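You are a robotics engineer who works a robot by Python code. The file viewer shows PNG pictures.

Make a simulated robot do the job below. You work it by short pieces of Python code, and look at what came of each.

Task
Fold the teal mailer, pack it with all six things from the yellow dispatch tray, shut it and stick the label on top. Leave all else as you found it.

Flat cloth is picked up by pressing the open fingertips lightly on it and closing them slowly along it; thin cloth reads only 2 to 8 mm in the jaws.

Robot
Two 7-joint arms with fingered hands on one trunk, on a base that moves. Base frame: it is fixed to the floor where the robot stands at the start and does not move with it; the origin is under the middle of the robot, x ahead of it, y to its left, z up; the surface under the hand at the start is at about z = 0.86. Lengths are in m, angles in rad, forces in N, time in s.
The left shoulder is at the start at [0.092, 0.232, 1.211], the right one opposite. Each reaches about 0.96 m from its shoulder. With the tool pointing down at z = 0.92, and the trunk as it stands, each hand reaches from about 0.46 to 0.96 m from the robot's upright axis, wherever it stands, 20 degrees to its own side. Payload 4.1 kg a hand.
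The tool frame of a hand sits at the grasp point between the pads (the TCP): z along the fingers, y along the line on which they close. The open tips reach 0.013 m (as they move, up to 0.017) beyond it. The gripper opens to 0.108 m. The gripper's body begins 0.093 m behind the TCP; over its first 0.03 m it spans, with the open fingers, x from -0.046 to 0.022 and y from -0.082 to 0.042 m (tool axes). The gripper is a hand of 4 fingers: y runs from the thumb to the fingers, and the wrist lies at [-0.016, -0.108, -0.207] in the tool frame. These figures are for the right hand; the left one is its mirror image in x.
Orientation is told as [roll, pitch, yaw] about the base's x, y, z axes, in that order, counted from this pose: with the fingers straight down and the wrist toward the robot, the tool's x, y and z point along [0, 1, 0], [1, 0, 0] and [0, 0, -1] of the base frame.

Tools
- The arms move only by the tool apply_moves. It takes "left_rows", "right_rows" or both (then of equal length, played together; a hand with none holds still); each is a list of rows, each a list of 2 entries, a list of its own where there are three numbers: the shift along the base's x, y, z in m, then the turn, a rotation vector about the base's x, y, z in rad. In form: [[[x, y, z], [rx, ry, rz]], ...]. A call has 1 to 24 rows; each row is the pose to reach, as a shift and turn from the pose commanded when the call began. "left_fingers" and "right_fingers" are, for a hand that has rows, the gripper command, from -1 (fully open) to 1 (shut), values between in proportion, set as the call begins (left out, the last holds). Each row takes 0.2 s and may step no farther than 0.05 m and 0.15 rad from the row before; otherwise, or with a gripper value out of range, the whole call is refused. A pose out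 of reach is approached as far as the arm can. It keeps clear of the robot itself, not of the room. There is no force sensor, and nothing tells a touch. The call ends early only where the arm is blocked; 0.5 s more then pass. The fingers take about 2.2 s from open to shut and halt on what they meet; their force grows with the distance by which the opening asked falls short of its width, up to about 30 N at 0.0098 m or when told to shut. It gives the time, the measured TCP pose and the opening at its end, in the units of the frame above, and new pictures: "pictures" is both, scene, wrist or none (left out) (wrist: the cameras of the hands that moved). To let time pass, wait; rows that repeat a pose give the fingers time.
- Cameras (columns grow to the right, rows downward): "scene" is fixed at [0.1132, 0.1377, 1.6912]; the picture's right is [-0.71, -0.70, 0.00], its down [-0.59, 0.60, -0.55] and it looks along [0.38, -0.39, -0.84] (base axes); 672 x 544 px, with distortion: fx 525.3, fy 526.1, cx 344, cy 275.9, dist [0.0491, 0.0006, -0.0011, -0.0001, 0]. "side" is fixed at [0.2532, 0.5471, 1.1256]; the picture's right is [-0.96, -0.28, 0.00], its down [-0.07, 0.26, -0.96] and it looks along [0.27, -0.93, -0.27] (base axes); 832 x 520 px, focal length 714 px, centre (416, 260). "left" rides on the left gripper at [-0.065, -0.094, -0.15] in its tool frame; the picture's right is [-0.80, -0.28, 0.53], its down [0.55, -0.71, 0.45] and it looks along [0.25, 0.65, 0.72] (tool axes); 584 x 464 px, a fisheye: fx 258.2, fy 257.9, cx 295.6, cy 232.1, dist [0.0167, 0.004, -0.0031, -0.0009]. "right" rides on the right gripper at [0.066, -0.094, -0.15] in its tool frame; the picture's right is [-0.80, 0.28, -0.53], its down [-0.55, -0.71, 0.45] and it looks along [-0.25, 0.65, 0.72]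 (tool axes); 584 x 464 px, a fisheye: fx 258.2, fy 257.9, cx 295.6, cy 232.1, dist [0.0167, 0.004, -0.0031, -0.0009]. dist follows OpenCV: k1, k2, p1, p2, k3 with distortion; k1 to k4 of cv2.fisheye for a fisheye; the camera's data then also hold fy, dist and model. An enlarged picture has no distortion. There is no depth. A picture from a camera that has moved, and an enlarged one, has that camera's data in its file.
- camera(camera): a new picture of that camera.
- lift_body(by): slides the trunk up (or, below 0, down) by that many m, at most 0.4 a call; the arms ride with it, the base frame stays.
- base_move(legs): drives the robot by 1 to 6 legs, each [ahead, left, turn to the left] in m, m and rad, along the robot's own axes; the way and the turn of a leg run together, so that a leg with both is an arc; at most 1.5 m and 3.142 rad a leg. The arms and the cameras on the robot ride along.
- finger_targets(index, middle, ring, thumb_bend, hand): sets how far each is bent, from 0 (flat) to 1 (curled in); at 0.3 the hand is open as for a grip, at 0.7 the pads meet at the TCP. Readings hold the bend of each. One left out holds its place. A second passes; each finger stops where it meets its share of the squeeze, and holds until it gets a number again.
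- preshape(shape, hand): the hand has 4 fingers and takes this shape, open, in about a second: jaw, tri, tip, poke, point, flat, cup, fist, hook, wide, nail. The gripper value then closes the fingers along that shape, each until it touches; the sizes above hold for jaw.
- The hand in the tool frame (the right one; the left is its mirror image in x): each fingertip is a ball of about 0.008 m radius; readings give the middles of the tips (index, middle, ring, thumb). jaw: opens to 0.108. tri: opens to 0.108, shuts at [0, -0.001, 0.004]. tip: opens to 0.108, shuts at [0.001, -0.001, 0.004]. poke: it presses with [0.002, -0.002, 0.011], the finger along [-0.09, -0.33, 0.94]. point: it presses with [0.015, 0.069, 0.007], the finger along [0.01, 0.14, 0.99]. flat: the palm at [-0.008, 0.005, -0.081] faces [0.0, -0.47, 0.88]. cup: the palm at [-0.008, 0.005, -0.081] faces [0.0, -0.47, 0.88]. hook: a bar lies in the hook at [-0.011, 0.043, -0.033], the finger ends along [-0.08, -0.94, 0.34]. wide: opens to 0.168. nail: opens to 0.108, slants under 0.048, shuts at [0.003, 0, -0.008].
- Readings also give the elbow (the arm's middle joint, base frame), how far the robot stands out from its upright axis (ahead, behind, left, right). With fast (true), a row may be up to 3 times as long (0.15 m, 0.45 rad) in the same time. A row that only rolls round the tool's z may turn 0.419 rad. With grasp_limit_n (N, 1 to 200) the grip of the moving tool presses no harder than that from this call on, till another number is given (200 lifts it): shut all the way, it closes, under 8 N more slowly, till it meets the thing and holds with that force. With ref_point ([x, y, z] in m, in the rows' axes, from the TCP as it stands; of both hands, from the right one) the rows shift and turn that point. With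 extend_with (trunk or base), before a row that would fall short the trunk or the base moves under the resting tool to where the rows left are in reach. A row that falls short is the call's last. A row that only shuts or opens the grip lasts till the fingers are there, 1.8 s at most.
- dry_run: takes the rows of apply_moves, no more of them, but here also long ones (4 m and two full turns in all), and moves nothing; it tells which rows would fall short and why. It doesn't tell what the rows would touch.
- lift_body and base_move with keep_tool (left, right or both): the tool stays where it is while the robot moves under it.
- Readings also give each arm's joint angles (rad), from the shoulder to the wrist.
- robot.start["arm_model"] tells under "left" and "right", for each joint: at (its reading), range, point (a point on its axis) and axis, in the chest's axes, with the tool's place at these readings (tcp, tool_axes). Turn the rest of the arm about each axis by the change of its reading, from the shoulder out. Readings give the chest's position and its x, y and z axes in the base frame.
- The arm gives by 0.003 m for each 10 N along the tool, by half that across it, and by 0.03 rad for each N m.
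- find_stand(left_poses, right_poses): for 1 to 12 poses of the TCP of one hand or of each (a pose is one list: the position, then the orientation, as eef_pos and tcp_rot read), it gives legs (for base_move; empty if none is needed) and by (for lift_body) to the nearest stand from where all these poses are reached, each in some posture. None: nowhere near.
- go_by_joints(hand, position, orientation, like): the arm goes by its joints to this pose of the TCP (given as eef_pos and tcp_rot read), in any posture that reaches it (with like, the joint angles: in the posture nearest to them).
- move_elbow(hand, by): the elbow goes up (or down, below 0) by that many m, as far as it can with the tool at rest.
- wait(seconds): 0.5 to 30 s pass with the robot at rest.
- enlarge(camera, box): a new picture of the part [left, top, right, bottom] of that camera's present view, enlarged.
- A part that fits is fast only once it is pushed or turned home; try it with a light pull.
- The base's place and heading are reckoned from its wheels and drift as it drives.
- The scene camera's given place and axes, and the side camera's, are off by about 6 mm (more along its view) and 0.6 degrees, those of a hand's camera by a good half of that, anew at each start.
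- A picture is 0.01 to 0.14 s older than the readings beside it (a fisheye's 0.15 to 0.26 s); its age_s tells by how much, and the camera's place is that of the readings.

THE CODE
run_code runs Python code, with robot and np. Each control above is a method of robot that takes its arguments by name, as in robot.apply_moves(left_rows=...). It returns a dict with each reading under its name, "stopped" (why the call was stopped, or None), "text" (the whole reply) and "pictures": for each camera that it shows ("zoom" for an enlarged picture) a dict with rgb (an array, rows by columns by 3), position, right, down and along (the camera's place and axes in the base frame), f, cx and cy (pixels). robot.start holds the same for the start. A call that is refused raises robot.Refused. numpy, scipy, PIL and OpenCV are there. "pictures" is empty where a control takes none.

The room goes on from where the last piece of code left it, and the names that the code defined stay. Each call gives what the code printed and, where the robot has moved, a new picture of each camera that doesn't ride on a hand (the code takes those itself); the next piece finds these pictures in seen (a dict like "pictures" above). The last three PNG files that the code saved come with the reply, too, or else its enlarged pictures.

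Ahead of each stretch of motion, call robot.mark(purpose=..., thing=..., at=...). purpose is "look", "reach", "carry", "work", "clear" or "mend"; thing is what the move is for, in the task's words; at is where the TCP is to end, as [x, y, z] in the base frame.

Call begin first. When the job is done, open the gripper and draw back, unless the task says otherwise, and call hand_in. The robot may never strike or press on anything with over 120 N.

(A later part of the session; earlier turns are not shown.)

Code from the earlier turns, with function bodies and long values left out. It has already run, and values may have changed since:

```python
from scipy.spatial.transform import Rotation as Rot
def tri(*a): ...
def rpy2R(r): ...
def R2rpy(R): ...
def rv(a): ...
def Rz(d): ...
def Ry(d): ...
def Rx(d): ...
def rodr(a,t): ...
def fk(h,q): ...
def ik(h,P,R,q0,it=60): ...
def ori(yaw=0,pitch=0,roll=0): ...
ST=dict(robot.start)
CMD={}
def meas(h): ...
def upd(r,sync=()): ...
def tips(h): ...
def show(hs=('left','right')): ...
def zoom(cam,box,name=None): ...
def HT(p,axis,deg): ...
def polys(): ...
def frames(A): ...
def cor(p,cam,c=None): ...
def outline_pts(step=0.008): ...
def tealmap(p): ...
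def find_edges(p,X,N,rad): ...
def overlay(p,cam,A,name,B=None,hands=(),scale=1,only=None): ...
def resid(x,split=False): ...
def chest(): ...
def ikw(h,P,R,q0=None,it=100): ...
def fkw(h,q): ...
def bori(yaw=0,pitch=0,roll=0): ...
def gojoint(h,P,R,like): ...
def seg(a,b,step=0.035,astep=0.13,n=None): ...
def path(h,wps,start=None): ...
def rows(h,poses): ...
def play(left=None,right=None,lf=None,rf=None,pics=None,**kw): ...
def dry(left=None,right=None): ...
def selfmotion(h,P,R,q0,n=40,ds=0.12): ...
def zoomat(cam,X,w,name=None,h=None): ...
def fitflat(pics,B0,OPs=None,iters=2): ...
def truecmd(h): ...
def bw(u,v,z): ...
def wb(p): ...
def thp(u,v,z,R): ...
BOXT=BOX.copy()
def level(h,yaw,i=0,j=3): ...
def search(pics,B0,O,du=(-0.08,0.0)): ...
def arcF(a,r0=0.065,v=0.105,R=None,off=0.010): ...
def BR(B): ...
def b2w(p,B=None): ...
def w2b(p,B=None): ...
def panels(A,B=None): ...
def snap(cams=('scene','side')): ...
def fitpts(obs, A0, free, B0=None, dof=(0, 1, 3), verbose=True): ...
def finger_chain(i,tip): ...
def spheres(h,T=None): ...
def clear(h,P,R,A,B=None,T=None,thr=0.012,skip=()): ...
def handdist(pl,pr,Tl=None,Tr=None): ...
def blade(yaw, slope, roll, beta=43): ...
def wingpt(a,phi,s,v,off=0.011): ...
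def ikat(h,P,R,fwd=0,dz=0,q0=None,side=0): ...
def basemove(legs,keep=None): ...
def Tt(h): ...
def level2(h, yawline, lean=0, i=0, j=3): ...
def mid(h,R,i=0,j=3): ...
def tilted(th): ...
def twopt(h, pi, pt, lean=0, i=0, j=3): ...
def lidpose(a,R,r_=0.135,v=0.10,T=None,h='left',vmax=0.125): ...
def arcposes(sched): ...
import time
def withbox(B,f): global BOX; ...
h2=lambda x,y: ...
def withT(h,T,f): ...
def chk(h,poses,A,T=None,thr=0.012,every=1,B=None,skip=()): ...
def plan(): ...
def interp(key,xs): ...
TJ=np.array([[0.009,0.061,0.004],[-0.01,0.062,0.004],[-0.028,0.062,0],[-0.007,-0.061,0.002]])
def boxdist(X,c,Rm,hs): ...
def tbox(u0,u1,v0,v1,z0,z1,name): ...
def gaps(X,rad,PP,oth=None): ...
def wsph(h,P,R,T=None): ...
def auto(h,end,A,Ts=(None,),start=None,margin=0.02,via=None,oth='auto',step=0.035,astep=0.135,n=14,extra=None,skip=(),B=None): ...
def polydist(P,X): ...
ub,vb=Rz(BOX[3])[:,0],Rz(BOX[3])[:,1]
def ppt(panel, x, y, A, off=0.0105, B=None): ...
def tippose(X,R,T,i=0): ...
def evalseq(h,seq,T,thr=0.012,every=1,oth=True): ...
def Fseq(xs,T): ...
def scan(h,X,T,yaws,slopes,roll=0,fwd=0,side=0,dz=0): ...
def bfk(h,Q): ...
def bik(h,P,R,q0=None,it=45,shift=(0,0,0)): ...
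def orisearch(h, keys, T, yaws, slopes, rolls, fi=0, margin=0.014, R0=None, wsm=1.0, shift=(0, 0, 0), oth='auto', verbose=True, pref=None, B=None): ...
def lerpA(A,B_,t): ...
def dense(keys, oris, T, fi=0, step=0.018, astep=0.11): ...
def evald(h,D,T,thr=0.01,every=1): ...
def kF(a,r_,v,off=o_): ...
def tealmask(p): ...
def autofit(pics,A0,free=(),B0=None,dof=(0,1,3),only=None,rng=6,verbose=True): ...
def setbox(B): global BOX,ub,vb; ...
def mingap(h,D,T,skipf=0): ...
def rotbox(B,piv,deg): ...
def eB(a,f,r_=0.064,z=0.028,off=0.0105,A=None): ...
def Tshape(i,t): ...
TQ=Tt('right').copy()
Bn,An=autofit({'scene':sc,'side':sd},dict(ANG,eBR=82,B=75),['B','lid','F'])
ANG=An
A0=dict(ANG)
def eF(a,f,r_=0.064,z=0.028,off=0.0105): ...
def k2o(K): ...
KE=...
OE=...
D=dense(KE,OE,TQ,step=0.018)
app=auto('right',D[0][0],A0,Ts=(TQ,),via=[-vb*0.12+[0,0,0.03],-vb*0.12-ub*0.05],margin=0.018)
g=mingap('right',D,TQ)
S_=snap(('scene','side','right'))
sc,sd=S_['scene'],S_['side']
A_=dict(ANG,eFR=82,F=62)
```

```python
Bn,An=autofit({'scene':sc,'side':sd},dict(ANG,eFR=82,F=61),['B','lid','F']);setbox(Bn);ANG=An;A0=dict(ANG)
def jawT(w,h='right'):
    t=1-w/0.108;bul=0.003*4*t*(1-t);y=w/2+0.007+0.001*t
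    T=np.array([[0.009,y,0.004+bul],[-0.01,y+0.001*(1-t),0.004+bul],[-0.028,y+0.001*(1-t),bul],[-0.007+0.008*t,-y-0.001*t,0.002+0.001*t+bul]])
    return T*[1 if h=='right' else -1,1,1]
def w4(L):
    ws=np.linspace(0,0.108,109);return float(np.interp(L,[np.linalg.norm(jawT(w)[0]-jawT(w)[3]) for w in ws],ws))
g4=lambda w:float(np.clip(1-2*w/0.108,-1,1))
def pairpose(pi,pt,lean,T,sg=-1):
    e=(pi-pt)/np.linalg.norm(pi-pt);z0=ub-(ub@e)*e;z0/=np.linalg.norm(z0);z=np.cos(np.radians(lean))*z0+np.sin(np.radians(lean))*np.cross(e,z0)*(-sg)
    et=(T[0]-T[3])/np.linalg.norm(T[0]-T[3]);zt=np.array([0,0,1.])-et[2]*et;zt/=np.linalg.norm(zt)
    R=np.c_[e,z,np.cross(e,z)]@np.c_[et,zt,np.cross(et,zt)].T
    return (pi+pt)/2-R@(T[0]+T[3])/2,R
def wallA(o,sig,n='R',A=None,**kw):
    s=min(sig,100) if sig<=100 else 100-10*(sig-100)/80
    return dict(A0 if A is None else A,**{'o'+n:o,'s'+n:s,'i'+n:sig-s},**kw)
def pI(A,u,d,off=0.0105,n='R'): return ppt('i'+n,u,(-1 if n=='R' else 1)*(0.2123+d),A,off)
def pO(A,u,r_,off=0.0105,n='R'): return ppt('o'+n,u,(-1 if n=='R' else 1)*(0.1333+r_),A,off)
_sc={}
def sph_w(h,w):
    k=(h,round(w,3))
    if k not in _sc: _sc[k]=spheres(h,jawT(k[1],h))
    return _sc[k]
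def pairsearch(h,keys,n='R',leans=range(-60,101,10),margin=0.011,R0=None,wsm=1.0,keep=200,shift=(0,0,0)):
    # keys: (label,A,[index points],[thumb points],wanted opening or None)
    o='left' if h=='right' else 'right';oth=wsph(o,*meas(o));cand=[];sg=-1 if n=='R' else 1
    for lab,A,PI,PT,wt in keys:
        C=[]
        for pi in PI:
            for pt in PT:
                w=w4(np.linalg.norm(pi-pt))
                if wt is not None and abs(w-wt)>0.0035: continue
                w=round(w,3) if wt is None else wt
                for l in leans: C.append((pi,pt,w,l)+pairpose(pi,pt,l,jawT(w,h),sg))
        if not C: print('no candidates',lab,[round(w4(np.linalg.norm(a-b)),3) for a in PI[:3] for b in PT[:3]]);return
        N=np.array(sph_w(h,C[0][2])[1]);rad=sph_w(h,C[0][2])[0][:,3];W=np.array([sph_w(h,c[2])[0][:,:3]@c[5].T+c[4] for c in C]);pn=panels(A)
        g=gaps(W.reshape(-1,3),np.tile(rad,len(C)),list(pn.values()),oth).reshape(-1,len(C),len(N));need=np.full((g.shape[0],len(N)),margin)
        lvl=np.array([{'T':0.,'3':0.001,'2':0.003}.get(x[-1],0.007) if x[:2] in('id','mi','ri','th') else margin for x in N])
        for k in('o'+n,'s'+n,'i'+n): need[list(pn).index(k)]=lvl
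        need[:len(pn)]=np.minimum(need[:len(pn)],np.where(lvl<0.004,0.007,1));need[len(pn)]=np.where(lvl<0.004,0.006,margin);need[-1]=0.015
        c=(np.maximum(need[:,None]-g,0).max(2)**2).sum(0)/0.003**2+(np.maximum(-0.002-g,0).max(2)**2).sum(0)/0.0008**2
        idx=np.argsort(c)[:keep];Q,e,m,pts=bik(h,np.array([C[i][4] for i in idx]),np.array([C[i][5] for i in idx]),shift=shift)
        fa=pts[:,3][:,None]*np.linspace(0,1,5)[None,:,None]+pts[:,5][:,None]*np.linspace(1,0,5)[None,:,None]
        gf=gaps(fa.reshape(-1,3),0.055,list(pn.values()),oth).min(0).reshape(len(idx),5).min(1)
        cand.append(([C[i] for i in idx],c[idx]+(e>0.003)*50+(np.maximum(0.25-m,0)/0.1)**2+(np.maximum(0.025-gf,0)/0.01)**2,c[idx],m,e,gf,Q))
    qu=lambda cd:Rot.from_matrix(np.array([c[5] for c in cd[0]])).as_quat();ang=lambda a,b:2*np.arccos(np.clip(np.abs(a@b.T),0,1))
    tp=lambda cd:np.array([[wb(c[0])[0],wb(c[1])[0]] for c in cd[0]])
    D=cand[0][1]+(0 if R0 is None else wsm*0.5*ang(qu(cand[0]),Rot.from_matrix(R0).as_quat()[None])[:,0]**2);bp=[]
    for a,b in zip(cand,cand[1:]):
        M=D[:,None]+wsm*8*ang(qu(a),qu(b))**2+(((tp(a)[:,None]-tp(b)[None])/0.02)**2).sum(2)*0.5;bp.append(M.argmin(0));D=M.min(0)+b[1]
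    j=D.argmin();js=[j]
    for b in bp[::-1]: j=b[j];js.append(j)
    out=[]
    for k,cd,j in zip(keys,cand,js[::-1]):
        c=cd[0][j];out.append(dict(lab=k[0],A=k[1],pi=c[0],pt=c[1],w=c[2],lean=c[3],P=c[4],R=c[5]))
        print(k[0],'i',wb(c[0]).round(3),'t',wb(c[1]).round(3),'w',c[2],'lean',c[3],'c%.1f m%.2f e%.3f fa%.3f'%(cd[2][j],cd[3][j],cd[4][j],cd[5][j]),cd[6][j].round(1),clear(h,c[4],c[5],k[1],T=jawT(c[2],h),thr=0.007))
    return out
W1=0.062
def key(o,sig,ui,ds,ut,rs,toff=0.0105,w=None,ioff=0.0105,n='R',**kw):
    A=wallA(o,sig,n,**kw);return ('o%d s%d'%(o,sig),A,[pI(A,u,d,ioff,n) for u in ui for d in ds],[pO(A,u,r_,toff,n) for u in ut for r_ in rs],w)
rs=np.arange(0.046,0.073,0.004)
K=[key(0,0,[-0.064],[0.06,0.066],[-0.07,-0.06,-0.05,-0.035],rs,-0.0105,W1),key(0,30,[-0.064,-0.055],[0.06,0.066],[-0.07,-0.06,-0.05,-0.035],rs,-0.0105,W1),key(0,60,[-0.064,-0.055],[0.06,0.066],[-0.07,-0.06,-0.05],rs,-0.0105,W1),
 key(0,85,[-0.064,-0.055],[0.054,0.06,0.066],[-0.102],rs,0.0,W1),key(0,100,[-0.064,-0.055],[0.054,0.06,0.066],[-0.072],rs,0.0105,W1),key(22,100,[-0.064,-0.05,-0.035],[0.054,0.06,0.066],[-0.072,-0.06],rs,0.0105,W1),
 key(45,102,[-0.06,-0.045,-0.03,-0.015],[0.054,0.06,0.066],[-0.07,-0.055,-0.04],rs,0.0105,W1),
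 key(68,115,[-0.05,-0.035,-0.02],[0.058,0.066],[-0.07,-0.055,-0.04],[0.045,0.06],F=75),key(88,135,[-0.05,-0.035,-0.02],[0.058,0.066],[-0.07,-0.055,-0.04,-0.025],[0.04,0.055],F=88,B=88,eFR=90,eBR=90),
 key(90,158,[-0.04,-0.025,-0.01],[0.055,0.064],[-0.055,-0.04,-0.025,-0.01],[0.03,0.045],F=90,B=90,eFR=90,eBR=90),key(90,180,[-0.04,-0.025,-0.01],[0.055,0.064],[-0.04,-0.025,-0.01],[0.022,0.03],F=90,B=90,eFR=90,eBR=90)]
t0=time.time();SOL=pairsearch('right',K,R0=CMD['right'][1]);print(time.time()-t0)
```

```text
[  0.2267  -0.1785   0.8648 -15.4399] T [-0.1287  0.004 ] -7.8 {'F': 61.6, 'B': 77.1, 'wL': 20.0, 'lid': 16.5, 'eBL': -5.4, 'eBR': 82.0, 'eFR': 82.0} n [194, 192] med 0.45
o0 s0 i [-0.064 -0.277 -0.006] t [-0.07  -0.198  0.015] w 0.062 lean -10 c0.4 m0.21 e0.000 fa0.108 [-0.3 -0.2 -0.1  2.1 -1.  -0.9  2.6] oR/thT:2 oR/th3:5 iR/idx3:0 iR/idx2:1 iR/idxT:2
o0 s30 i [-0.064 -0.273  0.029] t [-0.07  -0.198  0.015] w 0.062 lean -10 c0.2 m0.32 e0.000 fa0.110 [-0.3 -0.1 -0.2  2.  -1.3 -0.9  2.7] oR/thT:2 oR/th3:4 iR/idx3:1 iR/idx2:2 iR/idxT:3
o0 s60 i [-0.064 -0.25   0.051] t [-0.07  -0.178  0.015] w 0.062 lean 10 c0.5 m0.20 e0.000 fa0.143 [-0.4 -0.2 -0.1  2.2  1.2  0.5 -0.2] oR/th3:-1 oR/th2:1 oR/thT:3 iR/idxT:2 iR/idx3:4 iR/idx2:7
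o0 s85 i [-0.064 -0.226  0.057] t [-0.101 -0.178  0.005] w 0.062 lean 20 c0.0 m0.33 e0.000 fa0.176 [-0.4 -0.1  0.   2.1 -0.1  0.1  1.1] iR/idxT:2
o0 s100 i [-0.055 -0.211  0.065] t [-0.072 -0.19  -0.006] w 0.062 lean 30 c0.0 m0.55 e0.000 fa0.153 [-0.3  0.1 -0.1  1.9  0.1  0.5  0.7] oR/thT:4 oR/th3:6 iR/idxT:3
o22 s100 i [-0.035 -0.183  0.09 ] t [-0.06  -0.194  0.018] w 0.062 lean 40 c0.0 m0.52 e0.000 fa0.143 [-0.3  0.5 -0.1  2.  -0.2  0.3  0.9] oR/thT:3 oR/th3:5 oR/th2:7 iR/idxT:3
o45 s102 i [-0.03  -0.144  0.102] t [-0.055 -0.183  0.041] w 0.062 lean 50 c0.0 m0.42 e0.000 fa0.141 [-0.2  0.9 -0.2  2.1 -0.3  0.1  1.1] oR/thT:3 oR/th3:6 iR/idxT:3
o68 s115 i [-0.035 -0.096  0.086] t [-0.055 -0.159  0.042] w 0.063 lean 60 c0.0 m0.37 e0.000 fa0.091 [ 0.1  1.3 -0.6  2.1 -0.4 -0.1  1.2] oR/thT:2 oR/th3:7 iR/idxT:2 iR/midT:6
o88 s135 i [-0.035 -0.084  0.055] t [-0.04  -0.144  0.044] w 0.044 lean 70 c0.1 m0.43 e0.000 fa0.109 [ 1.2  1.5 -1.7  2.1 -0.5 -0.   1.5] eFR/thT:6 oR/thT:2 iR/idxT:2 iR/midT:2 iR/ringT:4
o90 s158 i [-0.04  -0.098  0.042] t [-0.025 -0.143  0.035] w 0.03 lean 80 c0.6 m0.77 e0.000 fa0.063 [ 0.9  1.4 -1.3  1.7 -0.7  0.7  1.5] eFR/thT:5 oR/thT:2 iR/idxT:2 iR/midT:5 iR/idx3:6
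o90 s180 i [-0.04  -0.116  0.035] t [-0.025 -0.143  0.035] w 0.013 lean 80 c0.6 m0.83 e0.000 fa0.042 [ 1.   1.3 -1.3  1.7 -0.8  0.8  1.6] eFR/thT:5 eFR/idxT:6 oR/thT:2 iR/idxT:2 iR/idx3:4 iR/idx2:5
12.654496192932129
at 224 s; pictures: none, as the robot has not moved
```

```python
print('jaw here:',clear('right',*CMD['right'],A0,T=TJ,thr=0.02))
def pairrow(p,n='R',h='right'):
    A=wallA(p['o'],p['sig'],n,**{k:p[k] for k in p if k in('F','B','eFR','eBR','eFL','eBL')});pi=pI(A,p['ui'],p['d'],p['ioff'],n)
    if p.get('w') is not None:
        T=jawT(p['w'],h);L=np.linalg.norm(T[0]-T[3]);rr=np.arange(0.02,0.085,0.0005);a=pO(A,p['ut'],0,p['toff'],n);b=pO(A,p['ut'],1,p['toff'],n)-a
        dd=np.abs(np.linalg.norm(pi-(a+rr[:,None]*b),axis=1)-L)+0.02*np.abs(rr-p['r']);r_=rr[dd.argmin()];w=p['w']
    else: r_=p['r'];w=w4(np.linalg.norm(pi-pO(A,p['ut'],r_,p['toff'],n)))
    pt=pO(A,p['ut'],r_,p['toff'],n);T=jawT(w,h);P,R=pairpose(pi,pt,p['lean'],T,-1 if n=='R' else 1)
    return dict(P=P,R=R,A=A,w=w,r=r_,pi=pi,pt=pt,p=p,mis=np.linalg.norm(pi-pt)-np.linalg.norm(T[0]-T[3]))
def pairdense(ks,n='R',h='right',step=0.014,astep=0.11):
    full=[dict(ks[0])]
    for k in ks[1:]: full.append(dict(full[-1],**k))
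    out=[pairrow(full[0],n,h)]
    for a,b in zip(full,full[1:]):
        ra,rb=pairrow(a,n,h),pairrow(b,n,h);m=max(1,int(np.ceil(max(np.linalg.norm(ra['pi']-rb['pi'])/step,np.linalg.norm(ra['pt']-rb['pt'])/step,Rot.from_matrix(ra['R']@rb['R'].T).magnitude()/astep))))
        for j in range(1,m+1): t=j/m;out.append(pairrow({k:(None if b[k] is None else (a.get(k,b[k]) if a.get(k,b[k]) is not None else b[k])*(1-t)+b[k]*t) for k in b},n,h))
    return out
def pairshow(h,rw,every=1,thr=0.007):
    q=None
    for i,r in enumerate(rw):
        q,e,m,pts=ikat(h,r['P'],r['R'],q0=q)
        if i%every==0 or i==len(rw)-1:
            hd=handdist(*((meas('left'),(r['P'],r['R']),None,jawT(r['w'],h)) if h=='right' else ((r['P'],r['R']),meas('right'),jawT(r['w'],h),None)))
            print(i,'o%.0f s%.0f'%(r['p']['o'],r['p']['sig']),'i',wb(r['pi']).round(3),'t',wb(r['pt']).round(3),'r%.3f w%.3f mis%.1f'%(r['r'],r['w'],r['mis']*1000),'e%.3f m%.2f'%(e,m),clear(h,r['P'],r['R'],r['A'],T=jawT(r['w'],h),thr=thr),hd if hd[2]<0.025 else '')
PR=lambda rw:[(r['P'],r['R']) for r in rw]
ks=[dict(o=0,sig=0,ui=-0.104,d=0.062,ioff=0.016,ut=-0.108,r=0.068,toff=-0.016,lean=-8,w=W1),dict(ui=-0.062,ut=-0.066),dict(ioff=0.0105,toff=-0.0100,d=0.064),dict(sig=30,d=0.066,lean=-8),dict(sig=60,d=0.068,lean=0,r=0.055,toff=-0.0115),
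 dict(sig=76,d=0.066,ut=-0.101,toff=-0.012,lean=12),dict(sig=90,d=0.062,ui=-0.058,toff=0.014,lean=22),dict(sig=100,ui=-0.055,d=0.060,ut=-0.071,toff=0.0135,lean=28,r=0.06)]
RW=pairdense(ks);pairshow('right',RW)
```

```text
jaw here: eFR/idxT:13 oR/ringT:18
0 o0 s0 i [-0.103 -0.273 -0.011] t [-0.107 -0.201  0.021] r0.069 w0.062 mis0.1 e0.000 m0.16  
1 o0 s0 i [-0.089 -0.273 -0.011] t [-0.093 -0.201  0.021] r0.069 w0.062 mis0.1 e0.000 m0.17  
2 o0 s0 i [-0.076 -0.273 -0.011] t [-0.08  -0.201  0.021] r0.069 w0.062 mis0.1 e0.000 m0.17  
3 o0 s0 i [-0.062 -0.273 -0.011] t [-0.066 -0.201  0.021] r0.069 w0.062 mis0.1 e0.000 m0.17 iR/idx3:5 iR/idx2:5 
4 o0 s0 i [-0.062 -0.274 -0.008] t [-0.066 -0.2    0.018] r0.068 w0.062 mis-0.2 e0.000 m0.18 oR/thT:5 iR/idx3:3 iR/idx2:3 iR/idxT:5 
5 o0 s0 i [-0.062 -0.275 -0.006] t [-0.066 -0.199  0.015] r0.067 w0.062 mis0.0 e0.000 m0.20 oR/thT:2 oR/th3:5 iR/idx3:1 iR/idx2:1 iR/idxT:2 
6 o0 s6 i [-0.062 -0.276  0.001] t [-0.066 -0.199  0.015] r0.067 w0.062 mis0.2 e0.000 m0.23 oR/thT:2 oR/th3:4 iR/idx3:1 iR/idx2:1 iR/idxT:2 
7 o0 s12 i [-0.062 -0.276  0.008] t [-0.066 -0.198  0.015] r0.066 w0.062 mis0.2 e0.000 m0.26 oR/thT:2 oR/th3:4 oR/th2:7 iR/idx3:1 iR/idx2:1 iR/idxT:2 
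8 o0 s18 i [-0.062 -0.276  0.015] t [-0.066 -0.198  0.015] r0.066 w0.062 mis0.1 e0.000 m0.25 oR/thT:2 oR/th3:4 oR/th2:6 iR/idx3:1 iR/idx2:1 iR/idxT:2 
9 o0 s24 i [-0.062 -0.275  0.022] t [-0.066 -0.197  0.015] r0.065 w0.062 mis-0.2 e0.000 m0.23 oR/thT:2 oR/th3:3 oR/th2:5 iR/idx3:1 iR/idx2:1 iR/idxT:2 
10 o0 s30 i [-0.062 -0.273  0.029] t [-0.066 -0.196  0.015] r0.064 w0.062 mis-0.0 e0.000 m0.22 oR/thT:2 oR/th3:3 oR/th2:4 iR/idx3:1 iR/idx2:1 iR/idxT:2 
11 o0 s38 i [-0.062 -0.27   0.037] t [-0.066 -0.195  0.015] r0.063 w0.062 mis0.0 e0.000 m0.15 oR/th3:2 oR/thT:2 oR/th2:3 iR/idx3:1 iR/idx2:1 iR/idxT:2 
12 o0 s45 i [-0.062 -0.265  0.045] t [-0.066 -0.193  0.015] r0.061 w0.062 mis0.2 e0.000 m0.10 oR/th3:2 oR/th2:2 oR/thT:3 iR/idx3:2 iR/idx2:2 iR/idxT:2 
13 o0 s52 i [-0.062 -0.26   0.052] t [-0.066 -0.191  0.016] r0.059 w0.062 mis-0.0 e0.000 m0.07 oR/th3:1 oR/th2:1 oR/thT:3 iR/idx3:2 iR/idxT:2 iR/idx2:3 
14 o0 s60 i [-0.062 -0.254  0.058] t [-0.066 -0.188  0.016] r0.056 w0.062 mis0.1 e0.000 m0.05 oR/th3:0 oR/th2:0 oR/thT:3 iR/idxT:2 iR/idx3:3 iR/idx2:3 
15 o0 s63 i [-0.062 -0.251  0.06 ] t [-0.073 -0.187  0.016] r0.055 w0.062 mis-0.1 e0.000 m0.03 oR/th3:1 oR/thT:4 oR/th2:6 iR/idxT:2 iR/idx3:4 iR/idx2:5 
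16 o0 s66 i [-0.062 -0.247  0.062] t [-0.08  -0.186  0.016] r0.054 w0.062 mis-0.1 e0.000 m0.01 oR/thT:4 oR/th3:4 iR/idxT:2 iR/idx3:5 iR/idx2:7 
17 o0 s70 i [-0.062 -0.244  0.063] t [-0.086 -0.186  0.017] r0.054 w0.062 mis0.1 e0.007 m0.00 oR/thT:4 iR/idxT:2 iR/idx3:5 
18 o0 s73 i [-0.062 -0.241  0.065] t [-0.093 -0.188  0.017] r0.056 w0.062 mis-0.1 e0.012 m0.00 oR/thT:7 iR/idxT:2 iR/idx3:6 
19 o0 s76 i [-0.062 -0.237  0.066] t [-0.1   -0.19   0.017] r0.058 w0.062 mis-0.1 e0.011 m0.00 iR/idxT:2 
20 o0 s78 i [-0.061 -0.234  0.066] t [-0.1   -0.194  0.012] r0.062 w0.062 mis-0.1 e0.002 m0.00 iR/idxT:2 
21 o0 s81 i [-0.06  -0.232  0.067] t [-0.1   -0.199  0.008] r0.067 w0.062 mis-0.1 e0.000 m0.05 iR/idxT:2 
22 o0 s83 i [-0.06  -0.229  0.067] t [-0.1   -0.207  0.004] r0.075 w0.062 mis-0.1 e0.000 m0.15 iR/idxT:2 iR/idx3:7 
23 o0 s85 i [-0.059 -0.227  0.067] t [-0.1   -0.216 -0.001] r0.085 w0.062 mis1.3 e0.000 m0.28 iR/idxT:2 iR/idx3:6 
24 o0 s88 i [-0.058 -0.224  0.067] t [-0.1   -0.216 -0.005] r0.085 w0.062 mis4.9 e0.000 m0.24 iR/idxT:2 iR/idx3:7 
25 o0 s90 i [-0.058 -0.221  0.066] t [-0.1   -0.216 -0.009] r0.085 w0.062 mis8.6 e0.000 m0.21 iR/idxT:2 iR/idx3:7 
26 o0 s92 i [-0.057 -0.219  0.066] t [-0.093 -0.216 -0.009] r0.085 w0.062 mis5.2 e0.000 m0.17 oR/thT:7 iR/idxT:2 
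27 o0 s95 i [-0.056 -0.216  0.066] t [-0.085 -0.215 -0.009] r0.083 w0.062 mis2.2 e0.000 m0.11 oR/thT:5 sR/thT:6 iR/idxT:2 
28 o0 s98 i [-0.055 -0.214  0.066] t [-0.078 -0.205 -0.009] r0.073 w0.062 mis0.0 e0.002 m0.00 oR/thT:6 sR/thT:7 iR/idxT:2 
29 o0 s100 i [-0.055 -0.211  0.065] t [-0.071 -0.191 -0.009] r0.059 w0.062 mis0.0 e0.047 m0.00 oR/thT:5 iR/idxT:2
at 224 s; pictures: none, as the robot has not moved
```

```python
def qprint(h,rw,every=3,shift=(0,0,0)):
    Q,e,m,pts=bik(h,np.array([r['P'] for r in rw]),np.array([r['R'] for r in rw]),shift=shift,it=70)
    for i in range(0,len(rw),every): print(i,'s%.0f'%rw[i]['p']['sig'],Q[i].round(2),'m%.2f e%.3f'%(m[i],e[i]),'wrist',wb(pts[i,5]).round(2),'elb',w2b(pts[i,3],BOXT).round(2))
    print('min margin',m.min().round(2),e.max().round(3))
qprint('right',RW)
ks=[dict(o=0,sig=0,ui=-0.104,d=0.062,ioff=0.016,ut=-0.102,r=0.068,toff=-0.016,lean=-4,w=W1),dict(ui=-0.063,ut=-0.060),dict(ioff=0.0105,toff=-0.0100,d=0.064),dict(sig=30,d=0.066,lean=4),dict(sig=62,d=0.068,lean=18,r=0.055,toff=-0.0125,ut=-0.062),
 dict(sig=76,d=0.058,ut=-0.101,ui=-0.064,toff=-0.012,lean=24,r=0.05),dict(sig=88,d=0.050,ui=-0.064,toff=0.014,lean=28),dict(sig=100,ui=-0.055,d=0.058,ut=-0.071,toff=0.0135,lean=30,r=0.055)]
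RW=pairdense(ks);pairshow('right',RW,2);qprint('right',RW)
```

```text
0 s0 [-0.42 -0.24 -0.16  2.24 -0.91 -0.89  2.67] m0.16 e0.000 wrist [-0.32 -0.15  0.07] elb [-0.77 -0.03 -0.03]
3 s0 [-0.28 -0.23 -0.1   2.16 -0.88 -0.93  2.64] m0.17 e0.000 wrist [-0.28 -0.15  0.07] elb [-0.73 -0.04 -0.05]
6 s6 [-0.3  -0.17 -0.13  2.08 -1.12 -0.87  2.71] m0.23 e0.000 wrist [-0.28 -0.14  0.05] elb [-0.74 -0.06 -0.05]
9 s24 [ 0.1  -0.4   0.65  2.19 -1.09  0.01  1.71] m0.00 e0.322 wrist [-0.26 -0.27  0.11] elb [-0.61  0.01 -0.03]
12 s45 [-0.08 -0.4   0.41  2.21 -0.03  0.05  0.59] m0.00 e0.209 wrist [-0.26 -0.25  0.04] elb [-0.66  0.01 -0.04]
15 s63 [-0.33 -0.4   0.17  2.24  0.68  0.07  0.04] m0.00 e0.057 wrist [-0.29 -0.2  -0.02] elb [-0.74  0.02 -0.03]
18 s73 [-0.4  -0.27  0.08  2.14 -0.36  0.03  1.23] m0.13 e0.000 wrist [-0.31 -0.22  0.  ] elb [-0.77 -0.02 -0.03]
21 s81 [-0.43  0.01  0.02  2.13 -0.48  0.02  1.32] m0.38 e0.000 wrist [-0.31 -0.27  0.01] elb [-0.79 -0.13 -0.04]
24 s88 [-0.44  0.18  0.01  2.11 -0.57  0.06  1.2 ] m0.40 e0.000 wrist [-0.31 -0.29  0.02] elb [-0.8  -0.19 -0.03]
27 s95 [-0.4   0.17  0.01  2.03 -0.32  0.27  0.88] m0.49 e0.000 wrist [-0.29 -0.3  -0.01] elb [-0.78 -0.19 -0.04]
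min margin 0.0 0.328
0 o0 s0 i [-0.103 -0.273 -0.011] t [-0.101 -0.201  0.021] r0.069 w0.062 mis0.0 e0.000 m0.15  
2 o0 s0 i [-0.076 -0.273 -0.011] t [-0.074 -0.201  0.021] r0.069 w0.062 mis0.1 e0.000 m0.15  
4 o0 s0 i [-0.063 -0.274 -0.008] t [-0.06  -0.2    0.018] r0.068 w0.062 mis-0.2 e0.000 m0.15 oR/thT:5 iR/idx3:4 iR/idx2:4 iR/idxT:5 
6 o0 s6 i [-0.063 -0.276  0.001] t [-0.06  -0.199  0.015] r0.067 w0.062 mis0.1 e0.000 m0.03 oR/thT:2 oR/th3:3 oR/th2:4 iR/idx3:2 iR/idxT:2 iR/idx2:2 table/thT:7 
8 o0 s18 i [-0.063 -0.276  0.015] t [-0.06  -0.198  0.015] r0.066 w0.062 mis0.0 e0.038 m0.00 oR/th3:1 oR/th2:1 oR/thT:2 iR/idx3:2 iR/idxT:2 iR/idx2:3 table/thT:7 
10 o0 s30 i [-0.063 -0.273  0.029] t [-0.06  -0.196  0.015] r0.064 w0.062 mis-0.1 e0.071 m0.00 oR/th3:-3 oR/th2:-3 oR/thT:2 iR/idxT:2 iR/idx3:3 iR/idx2:4 table/thT:7 
12 o0 s43 i [-0.063 -0.267  0.042] t [-0.06  -0.193  0.016] r0.061 w0.062 mis0.0 e0.104 m0.00 oR/th3:-6 oR/th2:-6 oR/thT:3 iR/idxT:2 iR/idx3:4 iR/idx2:6 
14 o0 s56 i [-0.063 -0.258  0.054] t [-0.061 -0.189  0.017] r0.057 w0.062 mis-0.2 e0.122 m0.00 oR/th3:-8 oR/th2:-8 oR/thT:4 iR/idxT:2 iR/idx3:5 
16 o0 s65 i [-0.063 -0.248  0.06 ] t [-0.069 -0.183  0.017] r0.051 w0.062 mis-0.2 e0.138 m0.00 oR/th3:-2 oR/th2:0 oR/thT:4 iR/idxT:2 iR/idx3:6 
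18 o0 s70 i [-0.063 -0.242  0.059] t [-0.085 -0.179  0.017] r0.047 w0.062 mis0.1 e0.165 m0.00 oR/thT:4 oR/th3:7 iR/idxT:2 
20 o0 s76 i [-0.064 -0.235  0.058] t [-0.1   -0.18   0.017] r0.048 w0.062 mis0.1 e0.201 m0.00 iR/idxT:2 
22 o0 s81 i [-0.064 -0.23   0.057] t [-0.1   -0.183  0.006] r0.051 w0.062 mis0.1 e0.170 m0.00 iR/idxT:2 
24 o0 s86 i [-0.064 -0.225  0.055] t [-0.1   -0.19  -0.004] r0.058 w0.062 mis-0.1 e0.129 m0.00 iR/idxT:2 
26 o0 s92 i [-0.061 -0.22   0.057] t [-0.09  -0.191 -0.009] r0.059 w0.062 mis0.1 e0.097 m0.00 oR/thT:7 iR/idxT:2 
28 o0 s100 i [-0.055 -0.211  0.063] t [-0.071 -0.185 -0.009] r0.053 w0.062 mis-0.1 e0.079 m0.00 oR/thT:5 iR/idxT:2 
0 s0 [-0.4  -0.26 -0.17  2.17 -1.07 -0.91  2.84] m0.15 e0.000 wrist [-0.31 -0.13  0.07] elb [-0.77 -0.02 -0.03]
3 s0 [-0.26 -0.25 -0.11  2.09 -1.04 -0.96  2.82] m0.15 e0.000 wrist [-0.27 -0.13  0.07] elb [-0.72 -0.03 -0.05]
6 s6 [ 1.42 -0.4   2.45  2.29 -0.66  0.43  1.9 ] m0.00 e0.519 wrist [-0.31 -0.24  0.08] elb [-0.35  0.09  0.2 ]
9 s24 [ 0.05 -0.4   0.54  2.23  0.07  0.07  0.69] m0.00 e0.286 wrist [-0.24 -0.27  0.06] elb [-0.62  0.01 -0.04]
12 s43 [-0.28  0.18 -0.31  2.17  1.54  1.06 -0.23] m0.34 e0.000 wrist [-0.27 -0.13 -0.05] elb [-0.74 -0.19 -0.05]
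15 s62 [-0.29  0.2  -0.32  2.05  1.21  0.98 -0.03] m0.46 e0.000 wrist [-0.26 -0.16 -0.08] elb [-0.74 -0.19 -0.05]
18 s70 [-0.41 -0.07 -0.05  2.14  0.82  0.33  0.38] m0.34 e0.000 wrist [-0.29 -0.21 -0.06] elb [-0.78 -0.1  -0.04]
21 s78 [-0.43 -0.01 -0.02  2.1   0.17  0.19  1.04] m0.40 e0.000 wrist [-0.3  -0.26 -0.04] elb [-0.79 -0.12 -0.04]
24 s86 [-0.43  0.11 -0.03  2.05  0.01  0.24  1.02] m0.46 e0.000 wrist [-0.3  -0.28 -0.04] elb [-0.79 -0.16 -0.04]
27 s96 [-0.38  0.15 -0.07  1.96  0.18  0.45  0.68] m0.55 e0.000 wrist [-0.28 -0.28 -0.07] elb [-0.77 -0.18 -0.04]
min margin 0.0 0.519
at 224 s; pictures: none, as the robot has not moved
```

```python
upd(robot.preshape(shape='jaw',hand='right'));print(Tt('right'),ST['right_bend'])
def phase1(w,ut0,ut1,ut2,l0,l1,l2,l3,l4,d2=0.068,d3=0.06,d4=0.056):
    return [dict(o=0,sig=0,ui=-0.104,d=0.064,ioff=0.016,ut=ut0-0.042,r=0.066,toff=-0.016,lean=l0,w=w),dict(ui=-0.062,ut=ut0),dict(ioff=0.0105,toff=-0.0100,d=0.066),dict(sig=30,d=0.068,lean=l1,ut=ut1),dict(sig=60,d=d2,lean=l2,r=0.055,toff=-0.0125,ut=ut2),
     dict(sig=78,d=d3,ut=-0.101,ui=-0.058,toff=-0.012,lean=l3,r=0.05),dict(sig=90,d=d4-0.006,ui=-0.062,toff=0.014,lean=l4-3),dict(sig=100,ui=-0.052,d=d4,ut=-0.071,toff=0.0135,lean=l4,r=0.055)]
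for par in((0.062,-0.066,-0.066,-0.066,-8,-8,0,12,28),(0.068,-0.035,-0.045,-0.064,-12,0,12,26,34),(0.072,-0.022,-0.04,-0.066,-15,0,14,30,36),(0.068,-0.035,-0.05,-0.07,-25,-10,10,30,36)):
    RW=pairdense(phase1(*par));print(par,len(RW),'mis',round(max(abs(r['mis']) for r in RW)*1000,1))
    for sh in((0,0,0),(0,0.12,0),(-0.08,0,0),(0,0,-0.1),(-0.06,0.1,0)):
        Q,e,m,pts=bik('right',np.array([r['P'] for r in RW]),np.array([r['R'] for r in RW]),shift=sh,it=70,q0=[-0.3,0.3,-0.2,2.1,0,0.3,1.2])
        print('  ',sh,'m',m[::3].round(2),'e',e.max().round(3))
    print('  ',robot.dry_run(right_rows=rows('right',PR(RW)[::2]))['text'].split('\n')[0][:220])
```

```text
[[ 0.0091  0.0556  0.0044]
 [-0.0106  0.0542  0.0034]
 [-0.0275  0.0537  0.0021]
 [-0.0074 -0.0607  0.0022]] [0.32, 0.35, 0.37, 0.31]
(0.062, -0.066, -0.066, -0.066, -8, -8, 0, 12, 28) 28 mis 0.2
   (0, 0, 0) m [0.16 0.17 0.23 0.   0.   0.   0.05 0.37 0.44 0.54] e 0.324
   (0, 0.12, 0) m [0.23 0.24 0.23 0.21 0.   0.   0.34 0.46 0.59 0.67] e 0.075
   (-0.08, 0, 0) m [0.18 0.18 0.23 0.   0.   0.   0.04 0.37 0.54 0.54] e 0.609
   (0, 0, -0.1) m [0.03 0.12 0.19 0.25 0.   0.   0.23 0.17 0.25 0.36] e 0.23
   (-0.06, 0.1, 0) m [0.22 0.22 0.23 0.25 0.   0.   0.29 0.52 0.64 0.66] e 0.121
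   every row is in reach
(0.068, -0.035, -0.045, -0.064, -12, 0, 12, 26, 34) 29 mis 0.2
   (0, 0, 0) m [0.16 0.   0.   0.3  0.35 0.36 0.3  0.41 0.48 0.57] e 0.236
   (0, 0.12, 0) m [0.21 0.22 0.   0.   0.   0.35 0.36 0.54 0.63 0.71] e 0.318
   (-0.08, 0, 0) m [0.   0.   0.   0.   0.52 0.52 0.25 0.4  0.51 0.57] e 0.199
   (0, 0, -0.1) m [0.14 0.15 0.   0.   0.   0.   0.01 0.25 0.29 0.36] e 0.255
   (-0.06, 0.1, 0) m [0.21 0.21 0.   0.   0.   0.45 0.32 0.6  0.69 0.69] e 0.281
   every row is in reach
(0.072, -0.022, -0.04, -0.066, -15, 0, 14, 30, 36) 28 mis 0.2
   (0, 0, 0) m [0.   0.   0.   0.32 0.36 0.36 0.35 0.44 0.52 0.62] e 0.209
   (0, 0.12, 0) m [0.19 0.2  0.   0.   0.   0.4  0.37 0.58 0.68 0.7 ] e 0.303
   (-0.08, 0, 0) m [0.   0.   0.   0.   0.47 0.53 0.49 0.44 0.56 0.61] e 0.153
   (0, 0, -0.1) m [0.09 0.1  0.   0.   0.12 0.   0.   0.27 0.32 0.4 ] e 0.23
   (-0.06, 0.1, 0) m [0.04 0.   0.   0.   0.   0.5  0.34 0.64 0.73 0.69] e 0.282
   right hand would fall short: row 6, 7, 8, 9, 10, 11, 12, 13, 14 (row 6: the arm would meet the robot's body; short by 0.002 m and 0.07 rad; another posture of the arm reaches the last pose; with extend_with the robot loo
(0.068, -0.035, -0.05, -0.07, -25, -10, 10, 30, 36) 29 mis 0.2
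   (0, 0, 0) m [0.15 0.15 0.21 0.   0.   0.28 0.27 0.44 0.5  0.6 ] e 0.386
   (0, 0.12, 0) m [0.23 0.23 0.28 0.   0.   0.   0.33 0.58 0.66 0.73] e 0.3
   (-0.08, 0, 0) m [0.15 0.16 0.   0.   0.   0.44 0.21 0.47 0.55 0.6 ] e 0.363
   (0, 0, -0.1) m [0.08 0.09 0.17 0.   0.   0.   0.   0.27 0.31 0.38] e 0.342
   (-0.06, 0.1, 0) m [0.22 0.22 0.27 0.   0.   0.   0.29 0.64 0.72 0.71] e 0.308
   right hand would fall short: row 8, 9, 10, 11, 12, 13, 14, 15 (row 8: joint 7 at its end (1 is at the shoulder); short by 0.002 m and 0.07 rad; another posture of the arm reaches the last pose; with extend_with the robot
at 232 s; pictures: scene, side
```

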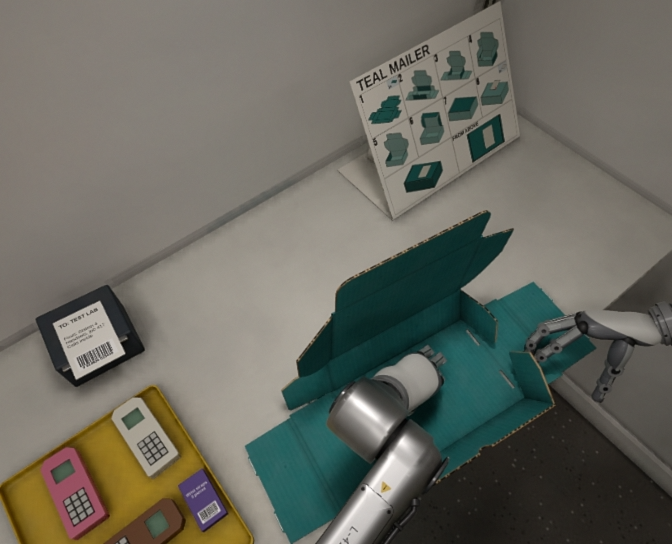

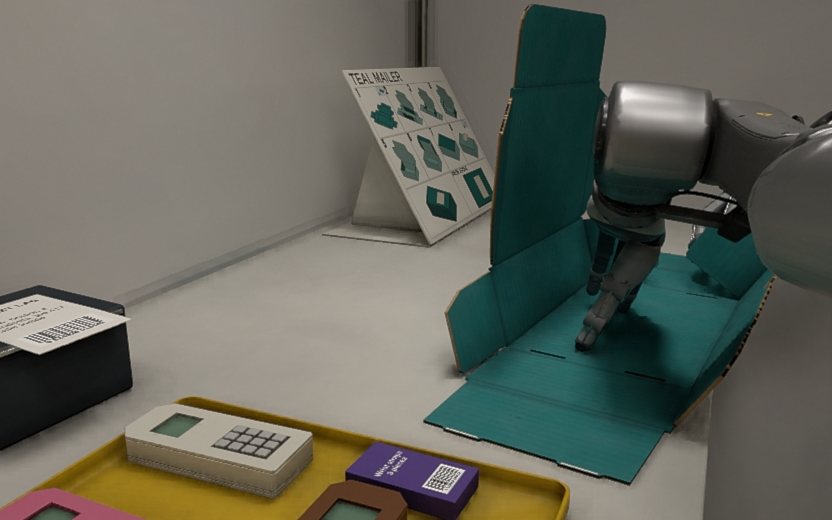

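```python
def track(h,poses,q0,pr=True,every=2):
    q=np.array(q0,float);out=[]
    for i,(P,R) in enumerate(poses):
        Q,e,m,pts=bik(h,P[None],R[None],q0=q,it=25 if i else 70);dq=np.abs(Q[0]-q).max();q=Q[0];out.append((q,e[0],m[0],dq,pts[0]))
        if pr and (i%every==0 or i==len(poses)-1): print(i,q.round(2),'m%.2f e%.3f dq%.2f'%(m[0],e[0],dq),'wrist',wb(pts[0,5]).round(2),'elb',w2b(pts[0,3],BOXT).round(2))
    return out
for par in((0.066,-0.05,-0.055,-0.066,-2,0,8,22,32),):
    RW=pairdense(phase1(*par));print(par,len(RW),'mis',round(max(abs(r['mis']) for r in RW)*1000,1))
    tr=track('right',PR(RW),[-0.3,0.3,-0.3,2.2,2.0,1.1,-0.5])
    pairshow('right',RW,3)
print(ST['right_joint angles'],w2b(ST['chest position'],BOXT))
```

```text
(0.066, -0.05, -0.055, -0.066, -2, 0, 8, 22, 32) 28 mis 0.2
0 [-0.3   0.06 -0.16  2.45  2.26  1.37 -0.38] m0.06 e0.000 dq0.27 wrist [-0.29 -0.11  0.07] elb [-0.74 -0.14 -0.05]
2 [-0.22  0.05 -0.12  2.39  2.29  1.37 -0.4 ] m0.12 e0.000 dq0.04 wrist [-0.26 -0.11  0.07] elb [-0.71 -0.14 -0.06]
4 [-0.19  0.05 -0.13  2.34  2.22  1.35 -0.42] m0.17 e0.000 dq0.07 wrist [-0.25 -0.1   0.06] elb [-0.7  -0.14 -0.06]
6 [-0.21  0.07 -0.18  2.31  2.07  1.3  -0.42] m0.20 e0.000 dq0.08 wrist [-0.25 -0.1   0.04] elb [-0.71 -0.15 -0.06]
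8 [-0.23  0.11 -0.23  2.28  1.93  1.25 -0.43] m0.23 e0.000 dq0.07 wrist [-0.25 -0.1   0.02] elb [-0.72 -0.16 -0.06]
10 [-0.24  0.14 -0.28  2.25  1.79  1.21 -0.45] m0.26 e0.000 dq0.07 wrist [-0.26 -0.11 -0.  ] elb [-0.72 -0.17 -0.06]
12 [-0.27  0.21 -0.32  2.23  1.65  1.12 -0.4 ] m0.29 e0.000 dq0.06 wrist [-0.27 -0.12 -0.03] elb [-0.74 -0.2  -0.05]
14 [-0.29  0.29 -0.35  2.21  1.55  1.04 -0.37] m0.30 e0.000 dq0.05 wrist [-0.28 -0.14 -0.04] elb [-0.74 -0.22 -0.04]
16 [-0.34  0.41 -0.34  2.25  1.62  0.92 -0.31] m0.26 e0.000 dq0.06 wrist [-0.29 -0.18 -0.04] elb [-0.76 -0.27 -0.02]
18 [-0.37  0.55 -0.33  2.29  1.7   0.81 -0.23] m0.23 e0.000 dq0.08 wrist [-0.3  -0.22 -0.03] elb [-0.77 -0.32  0.  ]
20 [-0.37  0.75 -0.34  2.31  1.79  0.73 -0.14] m0.21 e0.000 dq0.11 wrist [-0.3  -0.26 -0.02] elb [-0.76 -0.38  0.05]
22 [-0.36  0.79 -0.4   2.27  1.64  0.75 -0.14] m0.25 e0.000 dq0.07 wrist [-0.3  -0.27 -0.03] elb [-0.75 -0.39  0.05]
24 [-0.35  0.84 -0.43  2.23  1.52  0.75 -0.17] m0.28 e0.000 dq0.06 wrist [-0.3  -0.29 -0.04] elb [-0.75 -0.4   0.07]
26 [-0.28  0.72 -0.49  2.09  1.25  0.87 -0.04] m0.42 e0.000 dq0.13 wrist [-0.27 -0.27 -0.07] elb [-0.73 -0.37  0.03]
27 [-0.24  0.67 -0.51  2.02  1.13  0.93  0.01] m0.49 e0.000 dq0.11 wrist [-0.26 -0.26 -0.09] elb [-0.72 -0.35  0.02]
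0 o0 s0 i [-0.103 -0.275 -0.011] t [-0.091 -0.2    0.021] r0.068 w0.066 mis0.2 e0.000 m0.03  
3 o0 s0 i [-0.062 -0.275 -0.011] t [-0.05  -0.2    0.021] r0.068 w0.066 mis0.2 e0.000 m0.06 iR/idx3:6 iR/idx2:6 
6 o0 s6 i [-0.062 -0.278  0.001] t [-0.051 -0.198  0.015] r0.066 w0.066 mis-0.2 e0.008 m0.00 oR/thT:2 oR/th3:3 oR/th2:4 iR/idx3:1 iR/idx2:1 iR/idxT:2 table/thT:7 
9 o0 s24 i [-0.062 -0.277  0.023] t [-0.054 -0.195  0.015] r0.063 w0.066 mis0.1 e0.029 m0.00 oR/th3:0 oR/th2:0 oR/thT:2 iR/idx3:2 iR/idx2:2 iR/idxT:2 table/thT:7 
12 o0 s45 i [-0.062 -0.266  0.045] t [-0.06  -0.189  0.016] r0.057 w0.066 mis0.2 e0.050 m0.00 oR/th3:-3 oR/th2:-3 oR/thT:3 iR/idxT:2 iR/idx3:3 iR/idx2:4 
15 o0 s63 i [-0.061 -0.25   0.059] t [-0.071 -0.181  0.017] r0.049 w0.066 mis-0.2 e0.071 m0.00 oR/th3:0 oR/thT:4 oR/th2:4 iR/idxT:2 iR/idx3:5 iR/idx2:7 
18 o0 s72 i [-0.059 -0.24   0.061] t [-0.089 -0.177  0.017] r0.045 w0.066 mis0.2 e0.129 m0.00 oR/thT:5 iR/idxT:2 
21 o0 s81 i [-0.059 -0.23   0.06 ] t [-0.1  -0.18  0.01] r0.048 w0.066 mis-0.1 e0.167 m0.00 iR/idxT:2 
24 o0 s90 i [-0.062 -0.221  0.054] t [-0.1   -0.187 -0.009] r0.055 w0.066 mis0.0 e0.130 m0.00 iR/idxT:2 
27 o0 s100 i [-0.052 -0.212  0.061] t [-0.071 -0.173 -0.009] r0.041 w0.066 mis-0.1 e0.128 m0.00 oR/thT:5 iR/idxT:2 
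[0.255, 1.595, -0.962, 2.08, 0.162, 0.246, 1.674] [-0.7325  0.1089  0.3204]
at 232 s; pictures: none, as the robot has not moved
```

```python
W1=0.066
RW=pairdense(phase1(W1,-0.056,-0.060,-0.068,-4,-3,3,20,32,d2=0.070,d3=0.062,d4=0.062))
pairshow('right',RW,3)
st=(RW[0]['P'],RW[0]['R'])
app=auto('right',st,A0,Ts=(TJ,jawT(W1)),via=[-vb*0.06-ub*0.03+[0,0,0.03],-ub*0.06],margin=0.018)
tr=track('right',app+PR(RW)[1:],ST['right_joint angles'])
dry(right=app);print(len(app))
```

```text
0 o0 s0 i [-0.103 -0.275 -0.011] t [-0.097 -0.199  0.021] r0.067 w0.066 mis-0.0 e0.000 m0.12  
3 o0 s0 i [-0.062 -0.275 -0.011] t [-0.056 -0.199  0.021] r0.067 w0.066 mis-0.0 e0.000 m0.15 iR/idx3:6 iR/idx2:6 
6 o0 s8 i [-0.062 -0.278  0.003] t [-0.057 -0.197  0.015] r0.065 w0.066 mis0.1 e0.000 m0.06 oR/thT:2 oR/th3:3 oR/th2:4 iR/idx3:1 iR/idx2:1 iR/idxT:2 table/thT:7 
9 o0 s30 i [-0.062 -0.275  0.03 ] t [-0.06  -0.194  0.015] r0.062 w0.066 mis-0.2 e0.000 m0.01 oR/th3:0 oR/th2:0 oR/thT:2 iR/idx3:2 iR/idx2:2 iR/idxT:2 table/thT:7 
12 o0 s52 i [-0.062 -0.261  0.053] t [-0.066 -0.188  0.017] r0.056 w0.066 mis0.2 e0.009 m0.00 oR/th3:1 oR/th2:1 oR/thT:4 iR/idxT:2 iR/idx3:3 iR/idx2:4 
15 o0 s66 i [-0.06  -0.248  0.062] t [-0.079 -0.181  0.017] r0.049 w0.066 mis0.0 e0.044 m0.00 oR/th3:4 oR/thT:4 iR/idxT:2 iR/idx3:5 
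18 o0 s75 i [-0.058 -0.237  0.063] t [-0.095 -0.18   0.017] r0.048 w0.066 mis-0.1 e0.116 m0.00 iR/idxT:2 
21 o0 s83 i [-0.059 -0.229  0.062] t [-0.1   -0.185  0.006] r0.053 w0.066 mis0.0 e0.128 m0.00 iR/idxT:2 
24 o0 s90 i [-0.062 -0.221  0.06 ] t [-0.1   -0.201 -0.009] r0.069 w0.066 mis0.0 e0.071 m0.00 iR/idxT:2 
27 o0 s100 i [-0.052 -0.211  0.067] t [-0.071 -0.185 -0.009] r0.053 w0.066 mis0.1 e0.087 m0.00 oR/thT:5 iR/idxT:2 
auto: worst shortfall mm 0.1 min gap 17.7 [-0.04  0.01  0.05 -0.   -0.   -0.   -0.05  0.01  0.04 -0.    0.   -0.01]
0 [ 0.    1.55 -0.7   2.15  0.33  0.15  1.55] m0.36 e0.000 dq0.26 wrist [-0.17 -0.39  0.15] elb [-0.62 -0.51  0.29]
2 [-0.35  1.32 -0.32  2.24  0.29 -0.01  1.59] m0.28 e0.000 dq0.15 wrist [-0.23 -0.39  0.14] elb [-0.7  -0.49  0.22]
4 [-0.48  1.06 -0.18  2.3   0.13 -0.15  1.72] m0.21 e0.000 dq0.13 wrist [-0.27 -0.37  0.12] elb [-0.76 -0.45  0.15]
6 [-0.54  0.79 -0.13  2.36 -0.02 -0.27  1.82] m0.16 e0.000 dq0.13 wrist [-0.31 -0.35  0.1 ] elb [-0.81 -0.39  0.08]
8 [-0.57  0.53 -0.12  2.39 -0.15 -0.38  1.88] m0.12 e0.000 dq0.14 wrist [-0.34 -0.32  0.09] elb [-0.84 -0.31  0.03]
10 [-0.58  0.25 -0.12  2.4  -0.3  -0.47  1.93] m0.11 e0.000 dq0.14 wrist [-0.36 -0.28  0.08] elb [-0.85 -0.21 -0.01]
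12 [-0.57  0.01 -0.13  2.38 -0.5  -0.51  2.06] m0.14 e0.000 dq0.12 wrist [-0.37 -0.24  0.07] elb [-0.84 -0.12 -0.02]
14 [-0.54 -0.16 -0.14  2.31 -0.77 -0.57  2.32] m0.20 e0.000 dq0.15 wrist [-0.36 -0.19  0.07] elb [-0.82 -0.05 -0.02]
16 [-0.48 -0.22 -0.17  2.23 -1.01 -0.74  2.65] m0.18 e0.000 dq0.16 wrist [-0.34 -0.16  0.06] elb [-0.8  -0.03 -0.03]
18 [-0.37 -0.24 -0.19  2.15 -1.12 -0.98  2.88] m0.12 e0.000 dq0.12 wrist [-0.3  -0.12  0.07] elb [-0.76 -0.03 -0.04]
20 [-0.28 -0.23 -0.15  2.1  -1.1  -1.    2.86] m0.14 e0.000 dq0.04 wrist [-0.27 -0.12  0.07] elb [-0.73 -0.03 -0.05]
22 [-0.24 -0.21 -0.14  2.04 -1.16 -0.99  2.88] m0.12 e0.000 dq0.07 wrist [-0.26 -0.12  0.06] elb [-0.72 -0.04 -0.05]
24 [-0.26 -0.13 -0.17  1.98 -1.31 -0.99  2.94] m0.06 e0.000 dq0.08 wrist [-0.26 -0.11  0.04] elb [-0.72 -0.07 -0.05]
26 [-0.26  0.01 -0.24  1.93 -1.44 -1.04  2.98] m0.02 e0.000 dq0.07 wrist [-0.27 -0.11  0.02] elb [-0.73 -0.12 -0.06]
28 [-0.25  0.17 -0.32  1.9  -1.53 -1.12  3.  ] m0.00 e0.003 dq0.09 wrist [-0.27 -0.12 -0.  ] elb [-0.73 -0.18 -0.05]
30 [-0.23  0.34 -0.42  1.87 -1.58 -1.19  3.  ] m0.00 e0.008 dq0.09 wrist [-0.28 -0.14 -0.02] elb [-0.72 -0.24 -0.04]
32 [-0.23  0.5  -0.49  1.89 -1.58 -1.18  3.  ] m0.00 e0.022 dq0.08 wrist [-0.29 -0.16 -0.02] elb [-0.72 -0.3  -0.02]
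34 [-0.25  0.66 -0.53  1.92 -1.57 -1.09  3.  ] m0.00 e0.059 dq0.08 wrist [-0.3  -0.2  -0.02] elb [-0.72 -0.35  0.01]
36 [-0.25  0.84 -0.56  1.94 -1.57 -1.    3.  ] m0.00 e0.103 dq0.09 wrist [-0.31 -0.24 -0.02] elb [-0.71 -0.4   0.06]
38 [-0.2   1.   -0.67  1.93 -1.57 -1.03  3.  ] m0.00 e0.121 dq0.09 wrist [-0.31 -0.27 -0.02] elb [-0.69 -0.44  0.1 ]
40 [-0.08  1.12 -0.85  1.9  -1.58 -1.15  3.  ] m0.00 e0.102 dq0.09 wrist [-0.3  -0.28 -0.02] elb [-0.65 -0.46  0.13]
42 [ 0.03  1.24 -1.01  1.89 -1.59 -1.19  3.  ] m0.00 e0.063 dq0.07 wrist [-0.3  -0.31 -0.02] elb [-0.62 -0.48  0.17]
44 [ 0.21  1.17 -1.2   1.75 -1.63 -1.43  3.  ] m0.00 e0.076 dq0.11 wrist [-0.27 -0.29 -0.06] elb [-0.58 -0.46  0.15]
45 [ 0.27  1.13 -1.26  1.68 -1.65 -1.52  3.  ] m0.00 e0.078 dq0.09 wrist [-0.26 -0.28 -0.07] elb [-0.56 -0.45  0.14]
every row is in reach
right fingertips at the last pose, as now bent (base frame): [[0.047, -0.427, 0.841], [0.046, -0.422, 0.823], [0.044, -0.411, 0.808], [0.084, -0.326, 0.889]]
19
at 234 s; pictures: scene, side
```

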